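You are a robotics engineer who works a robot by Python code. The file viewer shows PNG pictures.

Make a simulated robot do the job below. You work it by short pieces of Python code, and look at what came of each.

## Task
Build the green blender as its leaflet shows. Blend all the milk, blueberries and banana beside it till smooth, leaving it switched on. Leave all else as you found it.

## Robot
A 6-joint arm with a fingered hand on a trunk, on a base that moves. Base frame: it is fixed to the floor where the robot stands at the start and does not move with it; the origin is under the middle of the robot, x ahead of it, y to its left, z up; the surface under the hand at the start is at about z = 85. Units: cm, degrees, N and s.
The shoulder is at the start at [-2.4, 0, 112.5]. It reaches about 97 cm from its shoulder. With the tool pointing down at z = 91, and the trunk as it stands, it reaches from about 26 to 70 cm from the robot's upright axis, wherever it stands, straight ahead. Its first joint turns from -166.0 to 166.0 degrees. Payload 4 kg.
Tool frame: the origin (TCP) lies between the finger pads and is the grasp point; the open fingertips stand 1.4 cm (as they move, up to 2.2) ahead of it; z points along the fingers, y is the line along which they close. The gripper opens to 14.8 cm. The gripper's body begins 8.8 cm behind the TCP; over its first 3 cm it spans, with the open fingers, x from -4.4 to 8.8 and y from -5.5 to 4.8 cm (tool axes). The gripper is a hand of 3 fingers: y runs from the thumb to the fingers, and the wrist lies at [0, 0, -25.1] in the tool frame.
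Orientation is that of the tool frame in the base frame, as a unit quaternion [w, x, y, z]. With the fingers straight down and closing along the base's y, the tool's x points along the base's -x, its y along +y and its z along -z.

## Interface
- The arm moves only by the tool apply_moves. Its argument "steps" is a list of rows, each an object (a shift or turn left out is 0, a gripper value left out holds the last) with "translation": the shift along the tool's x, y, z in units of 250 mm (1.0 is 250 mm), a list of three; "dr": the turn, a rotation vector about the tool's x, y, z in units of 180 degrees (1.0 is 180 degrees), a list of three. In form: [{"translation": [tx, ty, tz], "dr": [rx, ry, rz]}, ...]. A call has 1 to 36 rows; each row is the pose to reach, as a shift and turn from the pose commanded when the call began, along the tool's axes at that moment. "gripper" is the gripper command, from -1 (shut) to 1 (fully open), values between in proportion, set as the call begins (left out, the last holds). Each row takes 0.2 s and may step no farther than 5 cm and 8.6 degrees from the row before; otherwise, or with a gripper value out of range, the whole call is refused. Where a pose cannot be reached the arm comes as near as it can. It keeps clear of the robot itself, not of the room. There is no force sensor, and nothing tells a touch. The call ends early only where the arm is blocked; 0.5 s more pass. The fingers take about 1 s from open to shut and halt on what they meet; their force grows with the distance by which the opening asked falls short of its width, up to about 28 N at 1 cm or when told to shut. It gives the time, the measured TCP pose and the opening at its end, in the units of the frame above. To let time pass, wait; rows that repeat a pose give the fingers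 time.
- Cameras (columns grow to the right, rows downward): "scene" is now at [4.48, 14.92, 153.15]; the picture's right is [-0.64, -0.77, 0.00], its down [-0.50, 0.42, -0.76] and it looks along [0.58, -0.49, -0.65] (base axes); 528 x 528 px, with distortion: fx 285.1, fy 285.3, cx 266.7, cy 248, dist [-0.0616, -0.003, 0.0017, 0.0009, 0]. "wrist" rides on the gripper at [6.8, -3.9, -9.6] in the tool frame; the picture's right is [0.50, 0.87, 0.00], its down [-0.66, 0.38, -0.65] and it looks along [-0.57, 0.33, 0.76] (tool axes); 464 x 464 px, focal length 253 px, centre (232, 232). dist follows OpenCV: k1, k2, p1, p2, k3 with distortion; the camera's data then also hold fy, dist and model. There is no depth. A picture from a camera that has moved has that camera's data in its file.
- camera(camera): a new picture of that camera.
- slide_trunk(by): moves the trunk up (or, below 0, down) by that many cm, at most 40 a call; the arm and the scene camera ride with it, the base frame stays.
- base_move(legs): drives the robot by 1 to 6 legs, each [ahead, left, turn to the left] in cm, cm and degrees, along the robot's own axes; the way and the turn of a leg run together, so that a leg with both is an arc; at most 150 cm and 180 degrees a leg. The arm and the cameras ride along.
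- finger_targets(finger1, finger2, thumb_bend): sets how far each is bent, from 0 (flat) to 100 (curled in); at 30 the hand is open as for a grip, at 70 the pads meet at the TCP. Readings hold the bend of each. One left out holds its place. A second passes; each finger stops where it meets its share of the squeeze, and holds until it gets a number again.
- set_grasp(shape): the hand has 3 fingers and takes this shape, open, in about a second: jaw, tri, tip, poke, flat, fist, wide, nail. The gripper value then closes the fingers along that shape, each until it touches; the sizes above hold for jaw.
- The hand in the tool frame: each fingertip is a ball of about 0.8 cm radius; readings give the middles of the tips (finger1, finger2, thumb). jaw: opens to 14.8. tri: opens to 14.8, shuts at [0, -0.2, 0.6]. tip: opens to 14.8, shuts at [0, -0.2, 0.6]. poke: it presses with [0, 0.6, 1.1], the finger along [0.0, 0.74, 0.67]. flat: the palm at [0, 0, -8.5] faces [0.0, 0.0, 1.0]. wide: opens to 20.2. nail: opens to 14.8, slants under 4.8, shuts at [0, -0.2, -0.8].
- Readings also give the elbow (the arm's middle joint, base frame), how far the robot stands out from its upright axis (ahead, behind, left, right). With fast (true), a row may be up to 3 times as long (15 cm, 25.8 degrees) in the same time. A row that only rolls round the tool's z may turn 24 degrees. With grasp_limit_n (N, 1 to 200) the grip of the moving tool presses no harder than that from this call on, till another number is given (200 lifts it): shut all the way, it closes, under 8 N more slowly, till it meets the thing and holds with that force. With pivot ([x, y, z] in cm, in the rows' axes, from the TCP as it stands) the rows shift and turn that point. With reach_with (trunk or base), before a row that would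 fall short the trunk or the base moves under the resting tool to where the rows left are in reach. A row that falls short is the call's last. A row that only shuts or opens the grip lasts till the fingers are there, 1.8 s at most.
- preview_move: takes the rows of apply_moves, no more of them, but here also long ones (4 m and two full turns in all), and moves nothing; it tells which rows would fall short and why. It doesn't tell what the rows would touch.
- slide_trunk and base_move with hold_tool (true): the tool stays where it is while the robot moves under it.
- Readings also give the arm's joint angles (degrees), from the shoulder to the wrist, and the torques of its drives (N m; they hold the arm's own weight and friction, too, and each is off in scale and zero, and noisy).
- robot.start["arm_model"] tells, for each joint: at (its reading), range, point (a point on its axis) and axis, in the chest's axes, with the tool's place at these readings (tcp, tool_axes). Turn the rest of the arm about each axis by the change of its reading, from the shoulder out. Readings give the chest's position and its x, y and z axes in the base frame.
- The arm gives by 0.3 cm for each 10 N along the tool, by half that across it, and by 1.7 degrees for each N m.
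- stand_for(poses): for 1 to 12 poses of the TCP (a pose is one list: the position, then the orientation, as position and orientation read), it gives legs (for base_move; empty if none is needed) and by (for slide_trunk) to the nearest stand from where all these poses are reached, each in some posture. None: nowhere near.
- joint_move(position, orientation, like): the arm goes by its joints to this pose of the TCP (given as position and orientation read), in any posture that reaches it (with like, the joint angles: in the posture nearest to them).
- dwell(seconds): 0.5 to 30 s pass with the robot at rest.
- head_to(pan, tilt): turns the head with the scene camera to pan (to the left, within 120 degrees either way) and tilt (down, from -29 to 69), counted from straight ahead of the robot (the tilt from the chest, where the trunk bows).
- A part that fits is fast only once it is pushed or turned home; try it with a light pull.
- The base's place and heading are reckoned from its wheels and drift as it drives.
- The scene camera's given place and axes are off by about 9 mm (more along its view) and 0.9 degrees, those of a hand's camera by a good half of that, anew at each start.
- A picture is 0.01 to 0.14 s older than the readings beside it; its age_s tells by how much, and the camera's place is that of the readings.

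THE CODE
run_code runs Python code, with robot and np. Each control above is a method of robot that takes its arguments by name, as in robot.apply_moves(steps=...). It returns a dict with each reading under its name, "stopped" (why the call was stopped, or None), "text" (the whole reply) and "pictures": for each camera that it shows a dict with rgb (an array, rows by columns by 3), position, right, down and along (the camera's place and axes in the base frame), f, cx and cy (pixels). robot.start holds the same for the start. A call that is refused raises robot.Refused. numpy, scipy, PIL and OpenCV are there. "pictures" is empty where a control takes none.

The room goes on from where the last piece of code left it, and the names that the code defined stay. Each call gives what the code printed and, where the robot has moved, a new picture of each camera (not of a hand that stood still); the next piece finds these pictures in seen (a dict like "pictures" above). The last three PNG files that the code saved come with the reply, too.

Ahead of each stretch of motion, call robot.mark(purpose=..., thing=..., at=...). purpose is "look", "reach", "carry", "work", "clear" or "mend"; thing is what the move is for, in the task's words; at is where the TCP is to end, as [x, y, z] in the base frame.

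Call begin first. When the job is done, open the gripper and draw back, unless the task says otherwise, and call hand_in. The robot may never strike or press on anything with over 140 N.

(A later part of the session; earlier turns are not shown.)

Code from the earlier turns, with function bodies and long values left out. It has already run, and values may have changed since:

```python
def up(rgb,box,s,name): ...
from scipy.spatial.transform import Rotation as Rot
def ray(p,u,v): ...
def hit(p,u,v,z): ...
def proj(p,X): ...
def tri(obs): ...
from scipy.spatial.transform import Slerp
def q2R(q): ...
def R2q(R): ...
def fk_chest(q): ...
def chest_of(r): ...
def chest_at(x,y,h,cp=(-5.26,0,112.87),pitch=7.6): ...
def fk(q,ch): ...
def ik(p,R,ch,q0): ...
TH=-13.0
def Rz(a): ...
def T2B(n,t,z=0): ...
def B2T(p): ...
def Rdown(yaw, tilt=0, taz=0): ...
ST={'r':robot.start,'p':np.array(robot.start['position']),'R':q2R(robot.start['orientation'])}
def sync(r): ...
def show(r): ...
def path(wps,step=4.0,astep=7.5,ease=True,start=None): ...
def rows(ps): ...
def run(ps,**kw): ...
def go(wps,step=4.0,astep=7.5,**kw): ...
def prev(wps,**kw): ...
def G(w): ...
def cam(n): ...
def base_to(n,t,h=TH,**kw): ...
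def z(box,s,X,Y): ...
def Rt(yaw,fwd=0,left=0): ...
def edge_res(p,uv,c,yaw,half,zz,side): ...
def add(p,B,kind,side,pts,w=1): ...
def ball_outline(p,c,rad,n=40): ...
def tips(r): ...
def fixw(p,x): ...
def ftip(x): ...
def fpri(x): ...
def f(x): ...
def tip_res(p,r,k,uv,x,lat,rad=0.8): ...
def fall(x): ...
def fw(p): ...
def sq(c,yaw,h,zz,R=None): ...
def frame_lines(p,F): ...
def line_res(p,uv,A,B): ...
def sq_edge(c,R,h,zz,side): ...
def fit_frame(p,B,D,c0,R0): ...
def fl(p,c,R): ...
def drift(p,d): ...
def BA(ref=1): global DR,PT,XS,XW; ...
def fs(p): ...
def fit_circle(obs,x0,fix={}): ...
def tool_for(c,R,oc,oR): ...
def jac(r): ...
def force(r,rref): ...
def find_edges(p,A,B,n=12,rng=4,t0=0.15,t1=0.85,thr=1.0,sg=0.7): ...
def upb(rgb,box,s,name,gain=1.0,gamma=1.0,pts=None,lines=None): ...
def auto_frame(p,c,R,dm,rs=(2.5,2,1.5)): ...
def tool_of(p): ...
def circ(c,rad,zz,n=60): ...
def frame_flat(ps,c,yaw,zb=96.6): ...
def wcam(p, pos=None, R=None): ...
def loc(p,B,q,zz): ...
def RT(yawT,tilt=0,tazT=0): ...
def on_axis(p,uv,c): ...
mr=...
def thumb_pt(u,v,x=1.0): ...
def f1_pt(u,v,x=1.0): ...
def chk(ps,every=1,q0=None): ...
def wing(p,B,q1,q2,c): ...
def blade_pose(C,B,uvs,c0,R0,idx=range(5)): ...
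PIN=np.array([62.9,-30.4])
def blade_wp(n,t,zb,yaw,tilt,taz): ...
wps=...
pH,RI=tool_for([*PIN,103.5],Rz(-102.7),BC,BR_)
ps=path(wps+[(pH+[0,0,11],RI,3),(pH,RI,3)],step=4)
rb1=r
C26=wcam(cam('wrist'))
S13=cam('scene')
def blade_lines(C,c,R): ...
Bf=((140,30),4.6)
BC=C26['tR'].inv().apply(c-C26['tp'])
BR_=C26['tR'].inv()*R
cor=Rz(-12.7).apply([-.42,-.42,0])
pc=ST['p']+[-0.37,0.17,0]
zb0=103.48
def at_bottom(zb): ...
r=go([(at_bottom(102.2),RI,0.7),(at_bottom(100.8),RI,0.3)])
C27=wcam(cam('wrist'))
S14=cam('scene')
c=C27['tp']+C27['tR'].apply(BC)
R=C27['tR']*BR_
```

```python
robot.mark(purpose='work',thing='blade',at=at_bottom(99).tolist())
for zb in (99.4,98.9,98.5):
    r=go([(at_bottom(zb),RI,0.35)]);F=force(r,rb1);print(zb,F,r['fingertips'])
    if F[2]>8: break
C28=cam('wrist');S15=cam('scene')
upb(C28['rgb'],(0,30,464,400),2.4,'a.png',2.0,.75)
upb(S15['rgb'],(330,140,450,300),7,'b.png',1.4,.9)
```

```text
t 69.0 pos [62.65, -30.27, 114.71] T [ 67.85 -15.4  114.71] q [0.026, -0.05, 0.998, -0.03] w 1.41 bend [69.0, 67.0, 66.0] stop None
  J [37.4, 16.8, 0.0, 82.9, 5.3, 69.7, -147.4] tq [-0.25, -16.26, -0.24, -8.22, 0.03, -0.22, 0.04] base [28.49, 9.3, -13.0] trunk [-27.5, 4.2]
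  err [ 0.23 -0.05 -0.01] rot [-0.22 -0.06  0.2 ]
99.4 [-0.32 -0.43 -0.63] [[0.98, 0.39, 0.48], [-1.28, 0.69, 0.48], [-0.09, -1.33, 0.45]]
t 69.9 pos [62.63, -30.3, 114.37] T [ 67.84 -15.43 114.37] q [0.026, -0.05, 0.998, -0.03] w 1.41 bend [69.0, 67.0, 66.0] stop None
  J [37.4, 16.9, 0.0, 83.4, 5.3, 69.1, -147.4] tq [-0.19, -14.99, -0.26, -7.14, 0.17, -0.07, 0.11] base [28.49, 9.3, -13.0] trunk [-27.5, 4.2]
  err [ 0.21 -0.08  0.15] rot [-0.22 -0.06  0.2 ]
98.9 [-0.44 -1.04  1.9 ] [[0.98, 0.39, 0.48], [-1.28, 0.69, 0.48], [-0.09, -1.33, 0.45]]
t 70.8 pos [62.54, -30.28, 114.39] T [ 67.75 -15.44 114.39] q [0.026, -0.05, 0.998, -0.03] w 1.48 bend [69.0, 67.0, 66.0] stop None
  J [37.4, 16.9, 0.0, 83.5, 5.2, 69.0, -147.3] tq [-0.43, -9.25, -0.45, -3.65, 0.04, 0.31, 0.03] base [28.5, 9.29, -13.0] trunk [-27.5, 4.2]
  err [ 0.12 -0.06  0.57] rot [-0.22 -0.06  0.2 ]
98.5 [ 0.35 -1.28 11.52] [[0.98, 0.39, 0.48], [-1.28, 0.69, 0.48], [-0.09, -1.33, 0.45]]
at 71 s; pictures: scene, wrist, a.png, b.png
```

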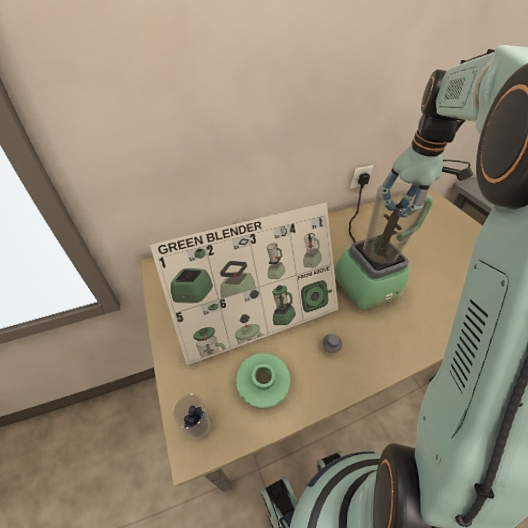

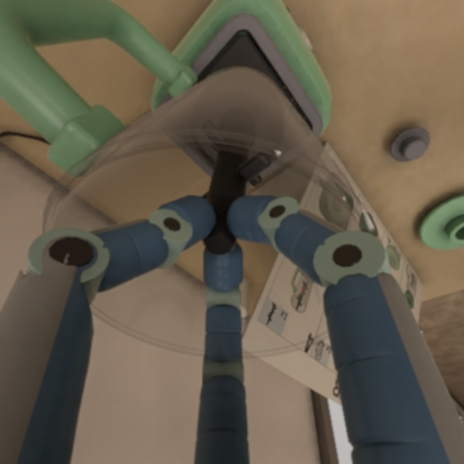

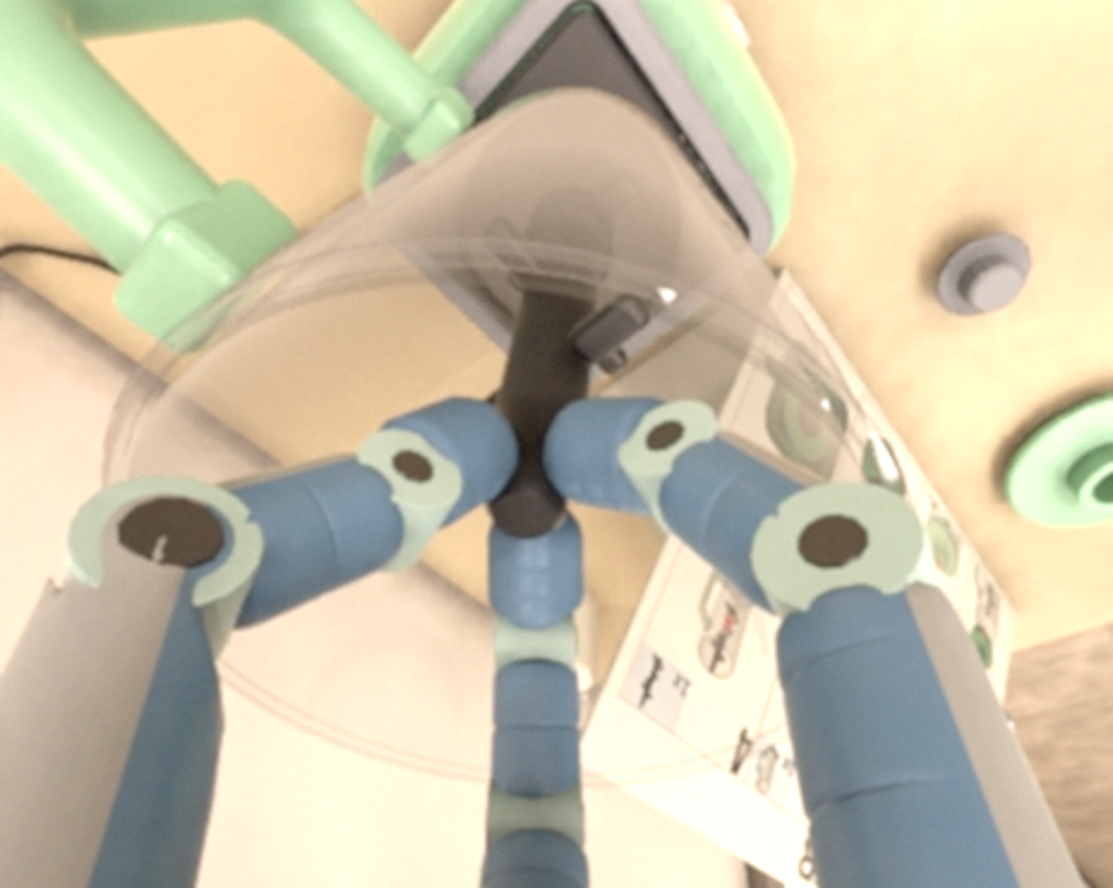

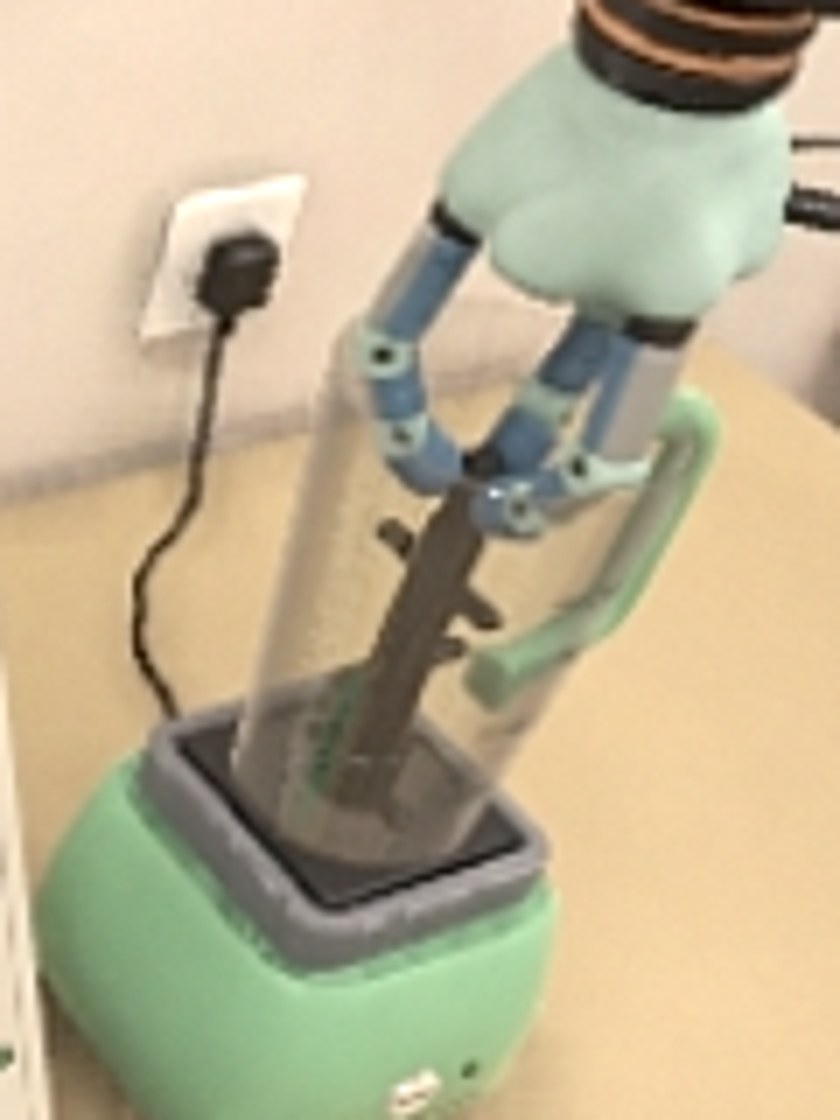

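```python
r=go([(at_bottom(99.45),RI,0.5)]);print(force(r,rb1),r['fingertips'])
S16=cam('scene');C29=cam('wrist')
upb(np.hstack([S15['rgb'][170:290,340:430],S16['rgb'][170:290,340:430]]),(0,0,180,120),7,'b.png',1.4,.9)
```

```text
t 71.7 pos [62.63, -30.25, 114.72] T [ 67.83 -15.39 114.72] q [0.026, -0.05, 0.998, -0.03] w 1.42 bend [69.0, 67.0, 66.0] stop None
  J [37.4, 16.7, 0.0, 83.0, 5.2, 69.7, -147.3] tq [-0.11, -16.46, 0.19, -7.87, 0.1, -0.26, -0.03] base [28.49, 9.3, -13.0] trunk [-27.5, 4.2]
  err [ 0.21 -0.03 -0.05] rot [-0.22 -0.06  0.2 ]
[-0.57 -0.45 -0.11] [[0.98, 0.39, 0.48], [-1.28, 0.69, 0.48], [-0.09, -1.33, 0.45]]
at 72 s; pictures: scene, wrist, b.png
```

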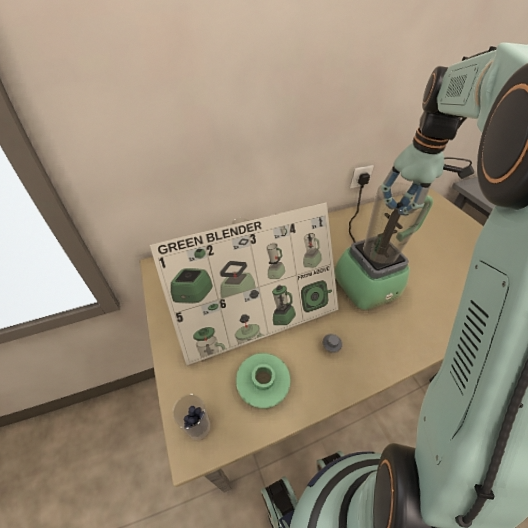

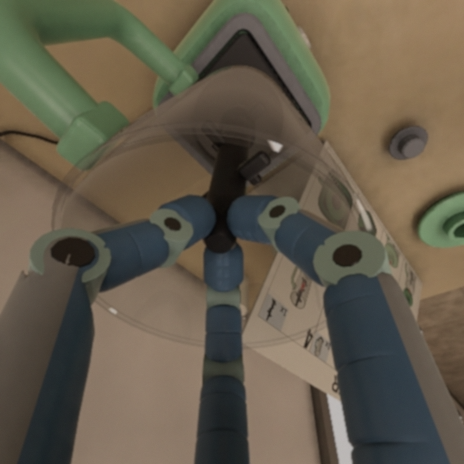

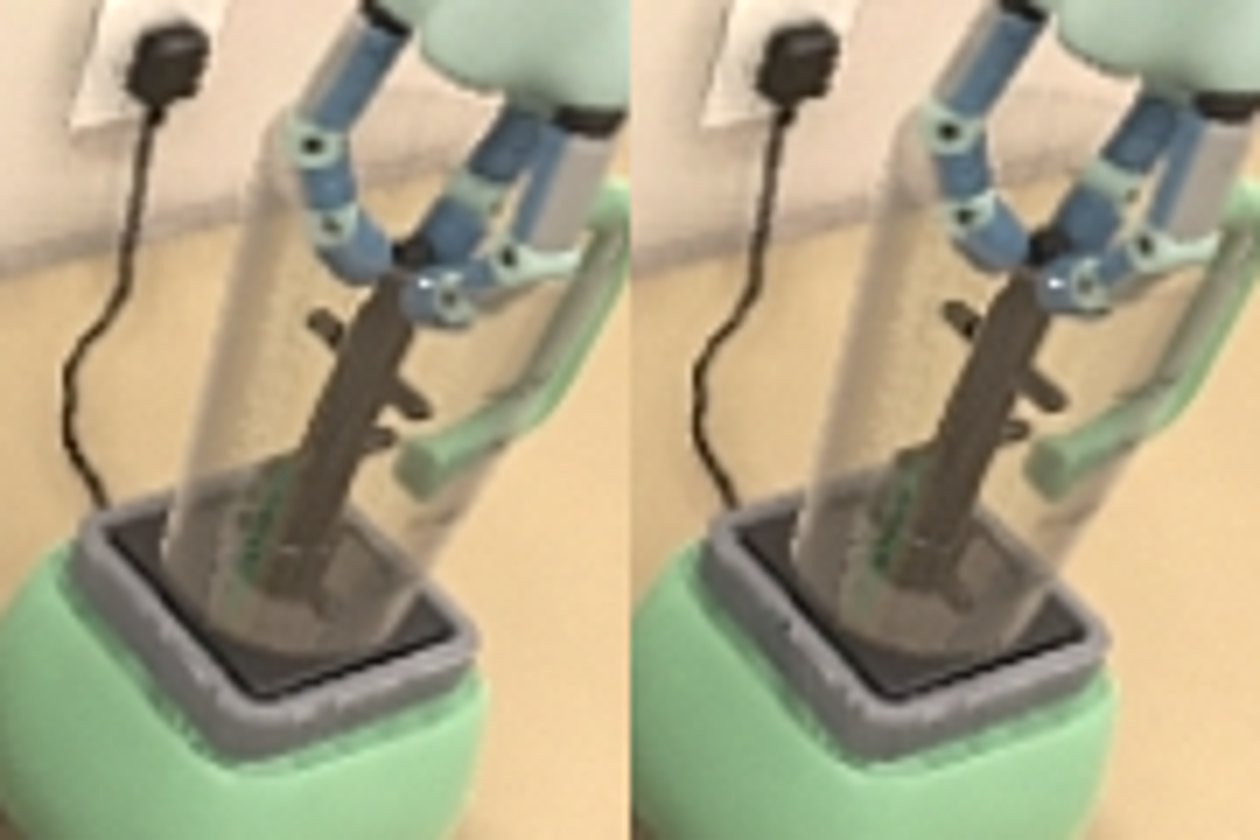

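```python
from scipy.interpolate import CubicSpline, PchipInterpolator
from scipy.spatial.transform import RotationSpline
def smooth(wps,v=4.0,w=7.0,acc=3,dec=3,start=None):
    # flowing path through key poses, with eased start and stop
    p0,R0=start or (ST['p'],ST['R'])
    P_=[np.array(p0,float)]+[np.array(a[0],float) for a in wps];R_=[R0]+[a[1] for a in wps]
    s=np.r_[0,np.cumsum([max(np.linalg.norm(P_[i+1]-P_[i])/(wps[i][2] if len(wps[i])>2 else v),np.degrees((R_[i+1]*R_[i].inv()).magnitude())/w,1e-3) for i in range(len(wps))])]
    fp=PchipInterpolator(s,np.array(P_));sl=Slerp(s,Rot.concatenate(R_))
    for extra in range(60):
        n=int(np.ceil(s[-1]+(acc+dec)/2))+extra
        vv=np.array([min(1,(k+1)/(acc+1),(n-k)/(dec+1)) for k in range(n)])
        if vv.sum()<s[-1]: continue
        u=np.clip(np.cumsum(vv)/vv.sum()*s[-1],0,s[-1]);out=[(fp(x),sl(x)) for x in u]
        pp=[(P_[0],R0)]+out
        if max(np.linalg.norm(pp[i+1][0]-pp[i][0]) for i in range(n))<4.9 and max(np.degrees((pp[i+1][1]*pp[i][1].inv()).magnitude()) for i in range(n))<8.5: return out
r=go([(at_bottom(98.7),RI,0.4)])
robot.mark(purpose='clear',thing='blade',at=at_bottom(108).tolist())
p_=at_bottom(99.0)
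r=run([(p_,RI),(p_,RI),(p_+[0,0,.4],RI),(p_+[0,0,1.3],RI),(p_+[0,0,3],RI),(p_+[0,0,5.5],RI),(p_+[0,0,7],RI)],gripper=G(2.3))
C30=wcam(cam('wrist'));S17=cam('scene')
upb(C30['rgb'],(100,0,364,300),3.6,'a.png',1.8,.8,lines=[proj(C30,[[*PIN,99],[*PIN,114.6]])])
MILK=np.array([95.95,-6.95]);RM=RT(30,20,0)
def glass_grasp(c,R,d=3.3): return np.array([c[0],c[1],96.5-d])-R.apply([0,0,0.6])
pm=glass_grasp(MILK,RM)
robot.mark(purpose='reach',thing='milk',at=pm.tolist())
ps=smooth([(T2B(74,-8,123),RT(20,8,-15)),(T2B(88,8,119),RT(27,16,-3)),(pm+[-1,0,14],RM),(pm+[0,0,10],RM)],acc=1,dec=2)
chk(ps+path([(pm,RM)],start=ps[-1]),4)
r=run(ps,gripper=G(9.5))
C31=wcam(cam('wrist'))
upb(C31['rgb'],(100,0,364,300),3.6,'b.png',1.5,.9,lines=[proj(C31,circ(MILK,2.8,96.5)),proj(C31,circ(MILK,2.5,93.5))])
```

```text
t 72.6 pos [62.78, -30.2, 114.26] T [ 67.96 -15.3  114.26] q [0.027, -0.05, 0.998, -0.03] w 1.42 bend [69.0, 67.0, 66.0] stop None
  J [37.4, 16.9, 0.0, 83.6, 5.3, 68.9, -147.4] tq [-0.58, -12.79, 0.56, -5.18, 0.09, 0.05, 0.13] base [28.49, 9.3, -13.0] trunk [-27.5, 4.2]
  err [0.36 0.02 0.24] rot [-0.21 -0.18  0.2 ]
t 74.4 pos [62.59, -30.21, 121.38] T [ 67.78 -15.36 121.38] q [0.027, -0.05, 0.998, -0.03] w 2.3 bend [64.0, 64.0, 63.0] stop None
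  J [38.1, 15.8, 0.0, 73.4, 5.1, 80.1, -147.0] tq [0.24, -15.09, 0.48, -7.79, 0.03, -0.18, -0.06] base [28.49, 9.29, -13.0] trunk [-27.5, 4.2]
  err [0.17 0.01 0.06] rot [-0.21 -0.18  0.2 ]
0 [ 68.9 -13.9 121.9] [  36.   16.   73.    5.   81. -145.] 0.0 wrist [ 67. -13. 147.]
4 [ 79.5  -1.7 122.3] [  19.   18.   67.    4.   77. -132.] 0.0 wrist [ 75.  -1. 147.]
8 [ 89.2   9.4 117.9] [   6.   27.   60.    2.   68. -124.] 0.0 wrist [ 82.  10. 142.]
12 [ 94.6  14.8 105.1] [   1.   37.   64.    0.   51. -121.] 0.0 wrist [ 86.  15. 129.]
16 [94.8 14.8 93.8] [   1.   45.   70.    0.   38. -121.] 0.0 wrist [ 86.  15. 117.]
t 77.7 pos [95.83, -7.03, 103.84] T [ 94.96  14.71 103.84] q [0.162, -0.146, 0.974, -0.064] w 9.49 bend [44.0, 44.0, 45.0] stop None
  J [0.8, 38.5, 0.0, 64.3, 0.4, 49.6, -120.9] tq [-1.42, -22.39, 0.29, -7.41, 0.08, -0.55, 0.04] base [28.49, 9.3, -13.0] trunk [-27.5, 4.2]
  err [ 0.08 -0.13  0.08] rot [-0.04 -0.05  0.05]
at 78 s; pictures: scene, wrist, a.png, b.png
```

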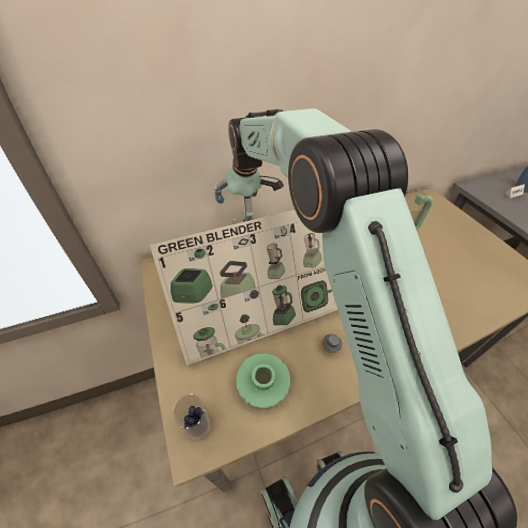

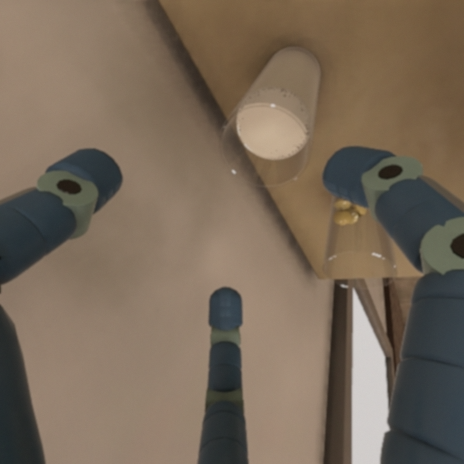

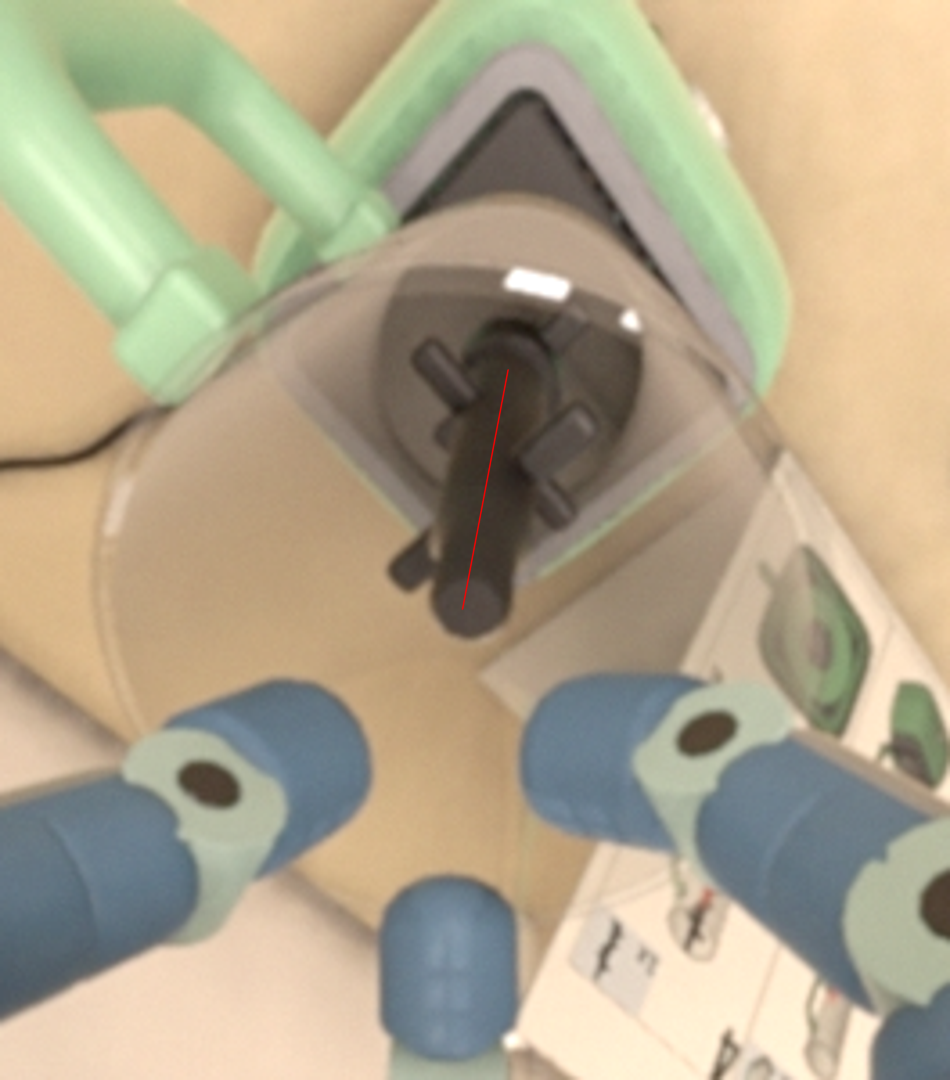

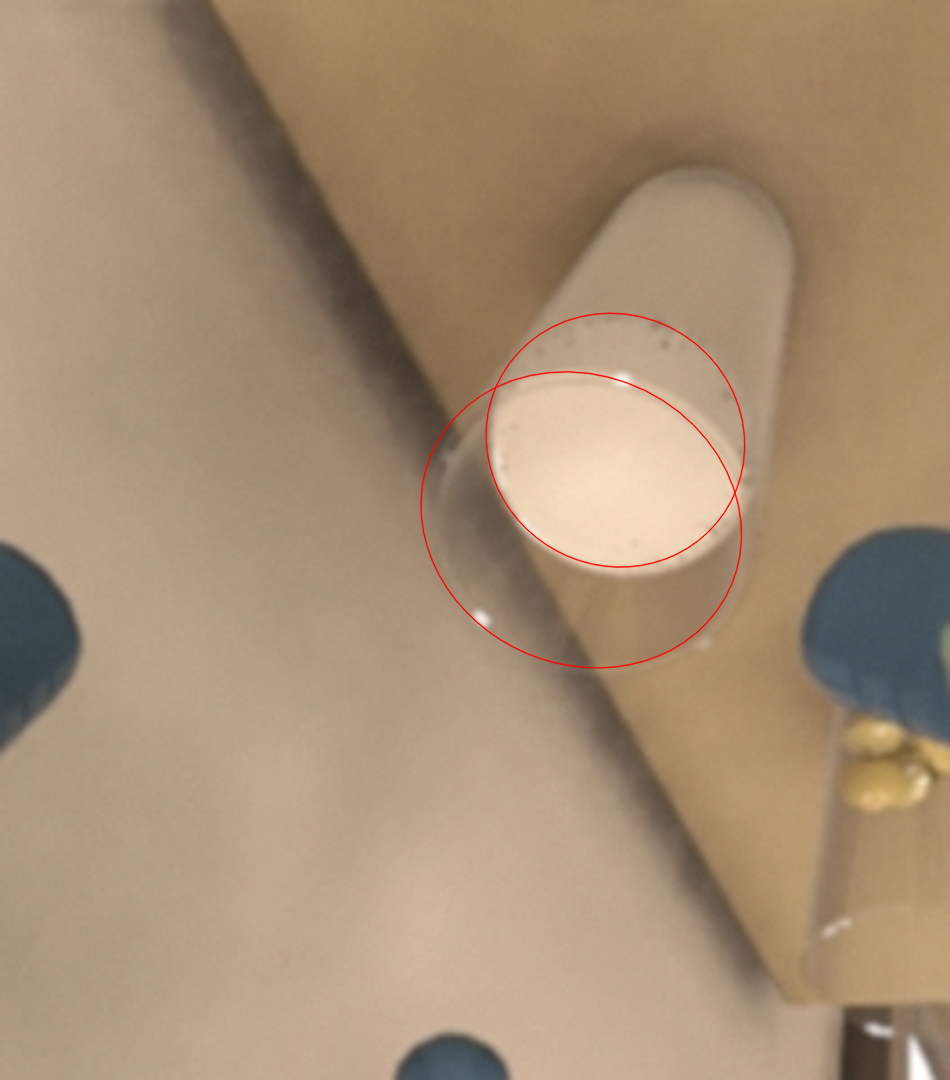

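```python
Bg=((100,0),3.6)
mr2=[(C31,z(*Bg,*q)) for q in [(621,379),(482,618),(704,645),(446,458),(434,510),(747,540),(600,675)]]
MR=fit_circle(mr2+mr[:4],[96,-7,96.5,2.8]);MR=fit_circle(mr2,[96,-7,96.5,2.8],{2:96.5})
fit_circle([(C31,z(*Bg,*q)) for q in [(640,190),(700,164),(765,190),(795,250)]],[96,-7,85,2.2],{2:85,0:MR[0],1:MR[1]})
MILK=MR[:2].copy()
# sphere model of hand and glass, tool frame
def hand_spheres(rt):
    kd=np.interp(rt,[1.5,3.3,4.3,6,8.2],[2.8,4.4,5.15,6.45,7.9]);km=np.interp(rt,[1.5,3.3,4.3,6,8.2],[4.8,5.7,6.1,6.8,7.3])
    ch=np.array([[rt,0.6],[kd,-1.6],[km,-4.4],[3.6,-9.5]]);S=[]
    for a in (30,150,-90):
        for i in range(3):
            for t in np.linspace(0,1,5):
                r_,z_=ch[i]*(1-t)+ch[i+1]*t;S.append([r_*np.cos(np.radians(a)),r_*np.sin(np.radians(a)),z_,1.1])
        for z_ in(-10.5,-12):S.append([2.9*np.cos(np.radians(a)),2.9*np.sin(np.radians(a)),z_,2.4])
    for a in range(0,360,30):
        for z_ in (-9.7,-11,-13,-15,-17,-19,-21,-23,-25):S.append([3.2*np.cos(np.radians(a)),3.2*np.sin(np.radians(a)),z_,1.2 if z_>-18 else 1.8])
    S.append([7.4,-4.3,-10.3,2.4]);return np.array(S)
def glass_pts(H=11.5,r0=2.3,r1=2.85):
    return np.array([[(r0+(r1-r0)*h/H)*np.cos(a),(r0+(r1-r0)*h/H)*np.sin(a),h] for h in np.linspace(0,H,24) for a in np.linspace(0,2*np.pi,36,endpoint=False)])
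JC=np.array([62.88,-30.38]);JZ=117.3
def jug_dist(X):
    rr=np.linalg.norm(X[:,:2]-JC,axis=1);dz=X[:,2]-JZ;rw=5.65+np.minimum(dz,0)*0.06
    d=np.hypot(np.abs(rr-rw),np.maximum(dz,0))-0.17
    d=np.minimum(d,np.hypot(np.maximum(rr-0.9,0),np.maximum(X[:,2]-114.6,0)))
    l=Rz(12.7).apply(X-[*JC,0]);d=np.minimum(d,np.linalg.norm(np.maximum(np.abs(l-[0,-8.6,109.5])-[1.4,3,6.4],0),axis=1))
    return d
def pour_pose(th,uaz,lip,GC,GR,rg=2.8):
    # glass frame: origin bottom centre, +x toward the lip
    Rg=Rz(uaz)*Rot.from_euler('y',th,degrees=True);c=np.array(lip)-Rg.apply([rg,0,11.5]);return tool_for(c,Rg,GC,GR)
def clear(p,R,GC,GR,rt=3.5):
    S=hand_spheres(rt);return (jug_dist(p+R.apply(S[:,:3]))-S[:,3]).min(),jug_dist(p+R.apply(GC+GR.apply(glass_pts()))).min()
def lip_at(uaz,u,lat,h): return np.array([*JC,JZ+h])+Rz(uaz).apply([u,lat,0])
RM=RT(30,24,0);pm=glass_grasp(MILK,RM)
GC=RM.inv().apply(np.array([*MILK,85])-pm);GR=RM.inv()*Rz(TH)
for th in (0,20,35,45,55,65,75,85,95,105,115,125,135,145):
    o=[]
    for u in (-3.5,-2.5):
        for h in np.arange(-1,16,.25):
            if min(clear(*pour_pose(th,-118,lip_at(-118,u,0,h),GC,GR),GC,GR))>0.8:break
        o.append(h)
    print(th,o)
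```

```text
circle [95.78 -6.75 96.59  2.78] T [94.84 14.97 96.59] 0.06
circle [95.84 -6.73 96.5   2.8 ] T [94.89 15.   96.5 ] 0.06
circle [95.84 -6.73 85.    2.53] T [94.89 15.   85.  ] 0.04
0 [np.float64(12.5), np.float64(12.5)]
20 [np.float64(8.0), np.float64(10.25)]
35 [np.float64(4.5), np.float64(5.75)]
45 [np.float64(3.5), np.float64(4.25)]
55 [np.float64(2.75), np.float64(3.25)]
65 [np.float64(2.0), np.float64(2.5)]
75 [np.float64(1.75), np.float64(1.75)]
85 [np.float64(1.25), np.float64(1.25)]
95 [np.float64(0.75), np.float64(0.75)]
105 [np.float64(0.5), np.float64(0.5)]
115 [np.float64(1.75), np.float64(1.75)]
125 [np.float64(3.5), np.float64(3.25)]
135 [np.float64(5.75), np.float64(5.0)]
145 [np.float64(9.5), np.float64(8.75)]
at 78 s; pictures: none, as the robot has not moved
```

```python
pm=pm+[-0.08,0.06,0]
robot.mark(purpose='reach',thing='milk',at=pm.tolist())
r=run(smooth([(pm+[0,0,5],RM),(pm,RM,2)],v=2.5,acc=1,dec=2));rm0=r
C32=wcam(cam('wrist'))
r=run([(pm,RM)]*3,gripper=-1,grasp_limit_n=26);print(r['fingertips'])
C33=wcam(cam('wrist'))
upb(C32['rgb'],(30,30,430,380),2.6,'a.png',1.5,.9,lines=[proj(C32,circ(MILK,2.8,96.5)),proj(C32,circ(MILK,2.5,85))])
upb(C33['rgb'],(30,30,430,380),2.6,'b.png',1.5,.9,lines=[proj(C33,circ(MILK,2.8,96.5)),proj(C33,circ(MILK,2.5,85))])
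upb(cam('scene')['rgb'],(140,120,360,280),5,'c.png',1.1)
```

```text
t 79.6 pos [95.74, -6.68, 93.9] T [94.79 15.03 93.9 ] q [0.192, -0.145, 0.968, -0.076] w 9.49 bend [44.0, 44.0, 45.0] stop None
  J [0.5, 42.4, 0.0, 75.5, 0.4, 30.6, -120.8] tq [-1.21, -21.82, -0.27, -7.49, -0.11, -0.56, 0.06] base [28.49, 9.3, -13.0] trunk [-27.5, 4.2]
  err [ 0.22 -0.07  0.15] rot [-0.01  0.18  0.03]
t 81.9 pos [95.73, -6.69, 93.88] T [94.78 15.02 93.88] q [0.191, -0.143, 0.968, -0.077] w 5.36 bend [55.0, 57.0, 55.0] stop None
  J [0.5, 42.5, 0.0, 75.4, 0.4, 30.7, -120.8] tq [-1.03, -22.4, 0.35, -8.07, -0.06, -0.65, 0.04] base [28.49, 9.29, -13.0] trunk [-27.5, 4.2]
  err [ 0.21 -0.08  0.13] rot [-0.09  0.26 -0.22]
[[2.98, 1.83, 0.58], [-2.75, 1.63, 0.52], [0.01, -3.3, 0.54]]
at 82 s; pictures: scene, wrist, a.png, b.png, c.png
```

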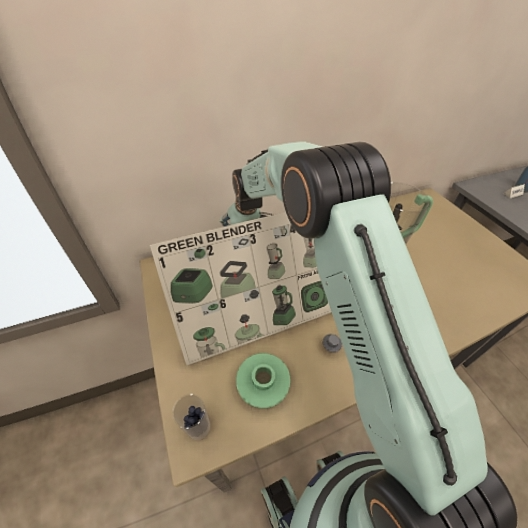

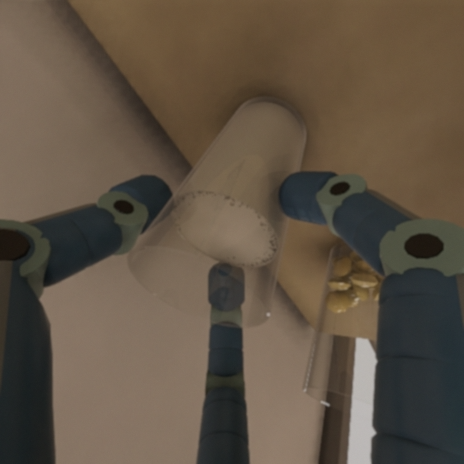

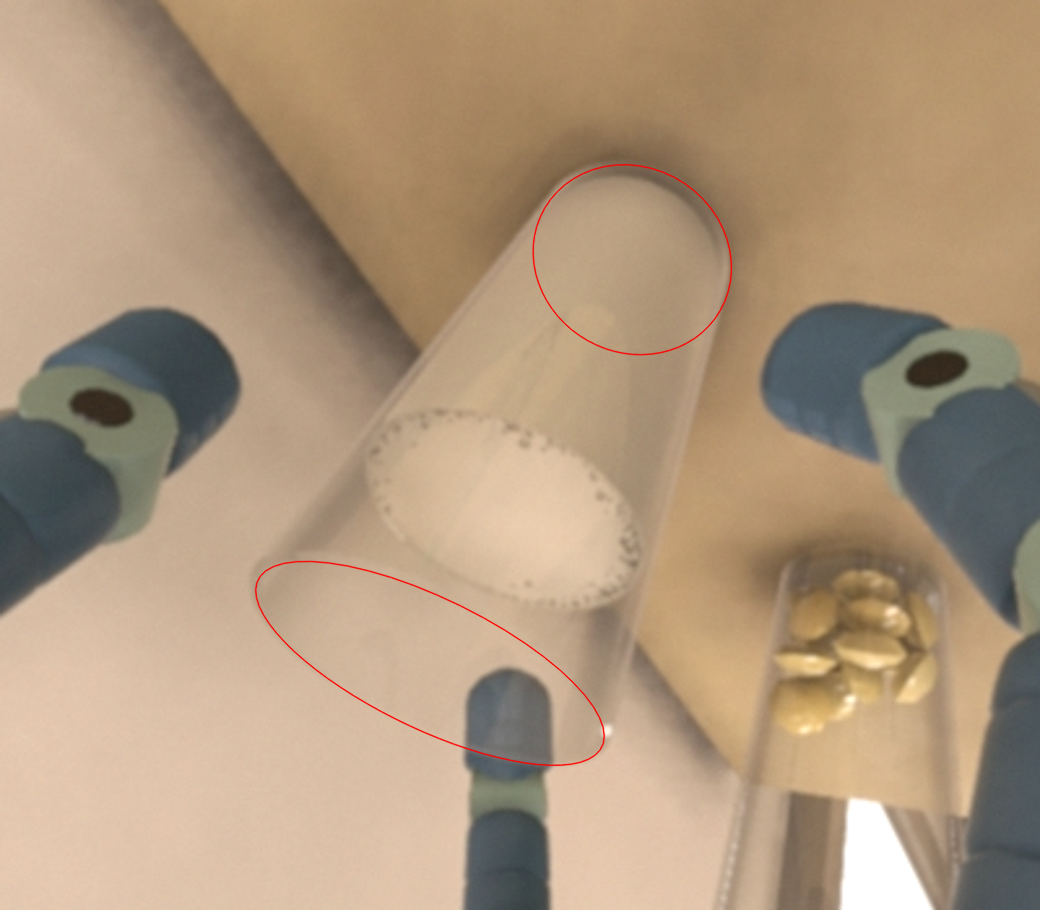

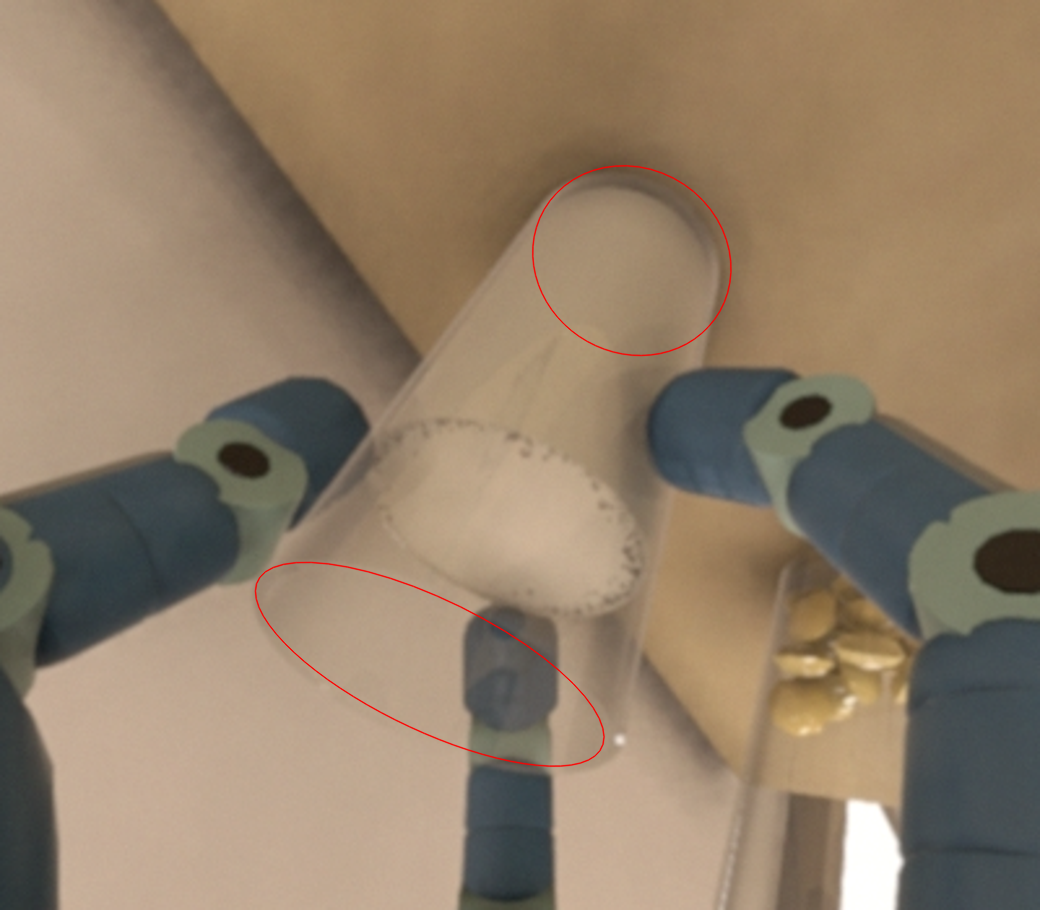

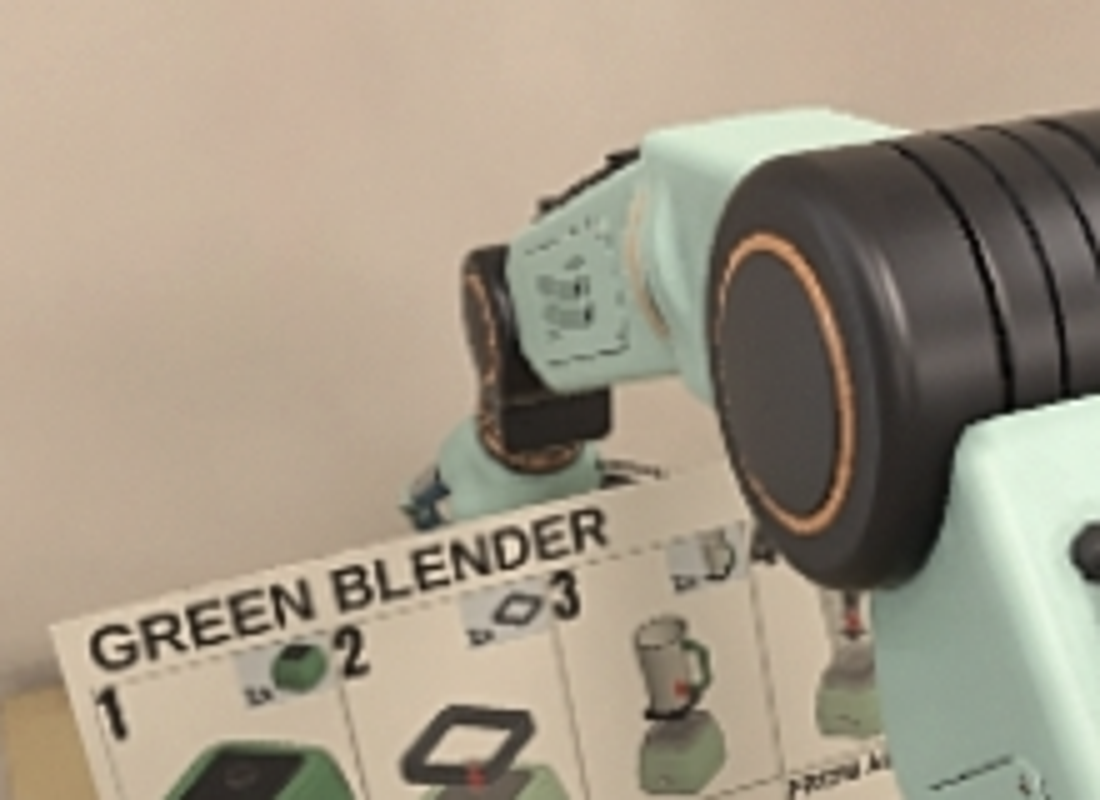

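```python
UAZ=-118
def gl(n,t,zb,uaz,th=0): return tool_for(T2B(n,t,zb),Rz(uaz)*Rot.from_euler('y',th,degrees=True),GC,GR)
GC=RM.inv().apply(np.array([*MILK,85])-pm);GR=RM.inv()*Rz(TH)*Rot.from_euler('y',-1.5,degrees=True)
m0=B2T([*MILK,0])
wps=[(pm+[0,0,3],RM,1.5),gl(m0[0]-1,m0[1]-.5,101,-15),gl(89,9,113.5,-38),gl(80,0,117,-75),gl(72,-5.5,118,-105,8),pour_pose(25,UAZ,lip_at(UAZ,-3.4,1.0,9.5),GC,GR)]
ps=smooth(wps,v=3.2,w=6,acc=2,dec=4)
q=chk(ps,4);print(len(ps),min(min(clear(p,R,GC,GR)) for p,R in ps))
HP=lambda th:np.interp(th,[25,35,45,55,65,75,85,95,105,115,125,135],[9.5,5.8,4.3,3.4,2.7,2.2,1.8,1.5,1.5,2.1,3.6,5.6])
pp=[pour_pose(th,UAZ,lip_at(UAZ,-3.2,1.0,HP(th)),GC,GR) for th in range(25,136,10)]
chk(pp,1,q);print([np.round(clear(p,R,GC,GR),1).tolist() for p,R in pp])
```

```text
0 [94.6 15.  94.1] [   0.   42.   76.    0.   31. -121.] 0.0 wrist [ 84.  15. 117.]
4 [ 94.4  14.9 102.3] [   0.   36.   72.   -0.   41. -119.] 0.0 wrist [ 84.  15. 125.]
8 [ 92.4  13.1 115.5] [   1.   29.   63.   -5.   59. -108.] 0.0 wrist [ 83.  15. 139.]
12 [ 87.4   7.5 123.3] [  3.  22.  62. -11.  69. -89.] 0.0 wrist [ 79.  13. 146.]
16 [ 81.6   1.6 125.4] [  7.  17.  66. -16.  75. -69.] 0.0 wrist [ 76.  10. 149.]
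20 [ 74.9  -4.  126.4] [ 15.  14.  68. -14.  82. -55.] 0.0 wrist [ 73.   4. 150.]
24 [ 71.3  -7.8 126.4] [ 25.  16.  63.  -3.  91. -47.] 0.0 wrist [ 72.  -5. 151.]
28 [ 71.   -8.8 125.5] [ 31.  19.  61.   6.  94. -45.] 0.0 wrist [ 71. -10. 151.]
29 2.2598871754334118
0 [ 70.9  -9.  125.5] [ 31.  19.  60.   6.  94. -46.] 0.0 wrist [ 71. -10. 151.]
1 [ 71.   -8.8 122.5] [ 35.  21.  64.  16.  93. -50.] 0.0 wrist [ 70. -14. 147.]
2 [ 71.   -8.8 121.7] [ 39.  23.  64.  25.  96. -54.] 0.0 wrist [ 68. -18. 145.]
3 [ 70.9  -8.9 121.5] [ 43.  27.  63.  34. 100. -57.] 0.0 wrist [ 67. -22. 143.]
4 [ 70.9  -9.  121.5] [ 46.  30.  62.  42. 105. -59.] 0.0 wrist [ 67. -25. 140.]
5 [ 70.8  -9.3 121.6] [ 48.  34.  61.  50. 110. -60.] 0.0 wrist [ 66. -29. 137.]
6 [ 70.7  -9.7 121.8] [ 50.  38.  60.  58. 114. -61.] 0.0 wrist [ 65. -31. 133.]
7 [ 70.6 -10.2 121.9] [ 52.  39.  65.  64. 115. -63.] 1.64 wrist [ 64. -32. 129.]
8 [ 70.4 -10.8 122.3] [ 52.  39.  71.  71. 115. -64.] 3.94 wrist [ 62. -32. 126.]
9 [ 70.3 -11.4 123.2] [ 52.  39.  75.  78. 115. -64.] 6.54 wrist [ 61. -32. 123.]
10 [ 70.1 -12.1 124.9] [ 52.  39.  78.  87. 115. -60.] 9.28 wrist [ 61. -31. 122.]
11 [ 69.9 -12.7 126.9] [ 51.  39.  78.  97. 115. -54.] 11.76 wrist [ 62. -31. 122.]
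[[6.3, 2.1], [3.0, 1.5], [2.0, 1.4], [1.6, 1.4], [1.4, 1.4], [1.4, 1.4], [1.4, 1.5], [1.5, 1.6], [1.5, 1.9], [0.9, 2.7], [0.8, 4.0], [0.2, 5.8]]
at 82 s; pictures: none, as the robot has not moved
```

```python
for UAZ in (-145,-155,-165):
    print(UAZ)
    pp=[pour_pose(th,UAZ,lip_at(UAZ,-3.2,1.0,HP(th)),GC,GR) for th in range(25,136,10)]
    chk(pp,2,[25,16,0,63,0,90,-10])
```

```text
-145
0 [ 73.6 -11.  125.5] [ 32.  25.  51.   6.  97. -19.] 0.0 wrist [ 73. -12. 151.]
2 [ 73.7 -10.8 121.7] [ 40.  22.  67.  27.  85. -30.] 0.0 wrist [ 67. -18. 145.]
4 [ 73.5 -11.  121.5] [ 48.  22.  75.  48.  85. -44.] 0.0 wrist [ 62. -24. 140.]
6 [ 73.  -11.6 121.8] [ 54.  26.  81.  66.  92. -56.] 0.0 wrist [ 58. -28. 133.]
8 [ 72.3 -12.4 122.3] [ 57.  32.  85.  81. 101. -64.] 0.0 wrist [ 56. -31. 126.]
10 [ 71.4 -13.3 124.9] [ 57.  37.  88.  96. 113. -67.] 0.0 wrist [ 55. -32. 119.]
11 [ 70.9 -13.9 126.9] [ 56.  37.  90. 104. 115. -65.] 2.08 wrist [ 55. -30. 118.]
-155
0 [ 74.3 -12.  125.5] [32. 27. 47.  6. 98. -9.] 0.0 wrist [ 73. -13. 151.]
2 [ 74.4 -11.8 121.7] [ 40.  21.  69.  27.  81. -21.] 0.0 wrist [ 67. -18. 145.]
4 [ 74.2 -12.  121.5] [ 48.  19.  80.  50.  78. -38.] 0.0 wrist [ 61. -22. 140.]
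6 [ 73.6 -12.5 121.8] [ 54.  22.  88.  70.  83. -54.] 0.0 wrist [ 56. -26. 133.]
8 [ 72.8 -13.1 122.3] [ 57.  27.  94.  86.  94. -66.] 0.0 wrist [ 53. -28. 126.]
10 [ 71.7 -13.9 124.9] [ 58.  33.  96. 100. 107. -71.] 0.0 wrist [ 52. -29. 119.]
11 [ 71.2 -14.4 126.9] [ 57.  34.  97. 108. 113. -71.] 0.0 wrist [ 53. -29. 117.]
-165
0 [ 74.8 -13.1 125.5] [ 33.  30.  43.   6. 100.   1.] 0.0 wrist [ 74. -14. 151.]
2 [ 74.9 -13.  121.7] [ 40.  20.  70.  26.  77. -12.] 0.0 wrist [ 66. -18. 145.]
4 [ 74.7 -13.1 121.5] [ 48.  17.  84.  50.  70. -32.] 0.0 wrist [ 60. -21. 140.]
6 [ 74.1 -13.5 121.8] [ 54.  18.  95.  74.  74. -52.] 0.0 wrist [ 54. -24. 133.]
8 [ 73.1 -14.  122.3] [ 58.  23. 102.  92.  86. -68.] 0.0 wrist [ 51. -26. 126.]
10 [ 71.9 -14.6 124.9] [ 58.  28. 104. 106. 101. -76.] 0.0 wrist [ 50. -26. 119.]
11 [ 71.3 -14.9 126.9] [ 57.  30. 105. 114. 108. -76.] 0.0 wrist [ 51. -26. 117.]
at 82 s; pictures: none, as the robot has not moved
```

```python
UAZ=-158;LAT=-1.2
def PP(th,dh=0,u=-3.1): return pour_pose(th,UAZ,lip_at(UAZ,u,LAT,HP(th)+dh),GC,GR)
wps=[(pm+[0,0,3],RM,1.5),gl(m0[0]-1,m0[1]-.5,101,-18),gl(89,9,113.5,-50),gl(81,0,117,-95),gl(76,-6,117.5,-140,10),PP(28)]
ps=smooth(wps,v=3.2,w=7,acc=2,dec=4)
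q=chk(ps,5);print(len(ps),min(min(clear(p,R,GC,GR)) for p,R in ps))
print([np.round(clear(*PP(th),GC,GR),1).tolist() for th in range(25,126,10)])
def leaf_clear(ps):
    m=99
    for p,R in ps:
        X=Rz(-TH).apply(p+R.apply(GC+GR.apply(glass_pts())));d=np.linalg.norm(np.c_[X[:,0]-78.2,np.maximum(np.maximum(-2.2-X[:,1],X[:,1]-39.7),0),np.maximum(X[:,2]-111.6,0)],axis=1);m=min(m,d.min())
    return m
print('leaf',leaf_clear(ps),leaf_clear([PP(th) for th in range(25,70,5)]))
if min(min(clear(p,R,GC,GR)) for p,R in ps)>1.2 and leaf_clear(ps)>2:
    robot.mark(purpose='carry',thing='milk',at=ps[-1][0].tolist())
    r=run(ps);print(r['fingertips'])
    C34=wcam(cam('wrist'));S18=cam('scene')
    def glass_lines(C,p,R): return [proj(C,p+R.apply(GC+GR.apply(circ((0,0),rad,h)))) for rad,h in ((2.5,0),(2.8,11.5))]+[proj(C,circ(JC,5.8,JZ))]
    upb(C34['rgb'],(0,0,464,400),2.4,'a.png',1.5,.9,lines=glass_lines(C34,C34['tp'],C34['tR']))
    upb(S18['rgb'],(310,110,470,300),6,'b.png',1.1,lines=glass_lines(fs(S18),C34['tp'],C34['tR']))
```

```text
0 [94.6 15.  94.1] [   0.   42.   76.    0.   31. -121.] 0.0 wrist [ 84.  15. 117.]
5 [ 94.1  14.8 105.8] [   0.   34.   70.   -2.   46. -116.] 0.0 wrist [ 84.  15. 129.]
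10 [ 90.   10.4 120.9] [  0.  26.  58. -12.  69. -87.] 0.0 wrist [ 82.  15. 144.]
15 [ 83.9   3.5 125.1] [  4.  23.  56. -19.  82. -58.] 0.0 wrist [ 80.  12. 148.]
20 [ 78.6  -2.7 126. ] [ 11.  25.  51. -17.  95. -34.] 0.0 wrist [ 79.   5. 150.]
25 [ 74.7  -7.8 126.1] [ 23.  27.  46.  -6. 102. -13.] 0.0 wrist [ 77.  -5. 151.]
30 [ 73.1 -10.5 124.6] [33. 22. 58.  9. 91. -7.] 0.0 wrist [ 71. -12. 150.]
31 1.9483624028653668
[[6.3, 2.0], [3.0, 1.4], [1.9, 1.3], [1.5, 1.4], [1.3, 1.4], [1.3, 1.4], [1.4, 1.5], [1.5, 1.6], [1.5, 1.9], [0.9, 2.7], [0.8, 4.0]]
leaf 5.429946960599554 4.864714089675165
t 88.5 pos [68.98, -26.93, 124.76] T [ 73.27 -10.72 124.76] q [0.003, 0.898, 0.437, 0.049] w 5.31 bend [56.0, 57.0, 55.0] stop None
  J [32.7, 22.3, 0.0, 57.3, 9.3, 91.9, -6.8] tq [-0.28, -17.7, -0.04, -8.17, 0.22, -0.01, 0.03] base [28.49, 9.3, -13.0] trunk [-27.5, 4.2]
  err [ 0.09 -0.23  0.13] rot [ 0.1 -0.1 -0.1]
[[2.91, 1.83, 0.49], [-2.75, 1.63, 0.52], [0.01, -3.3, 0.54]]
at 89 s; pictures: scene, wrist, a.png, b.png
```

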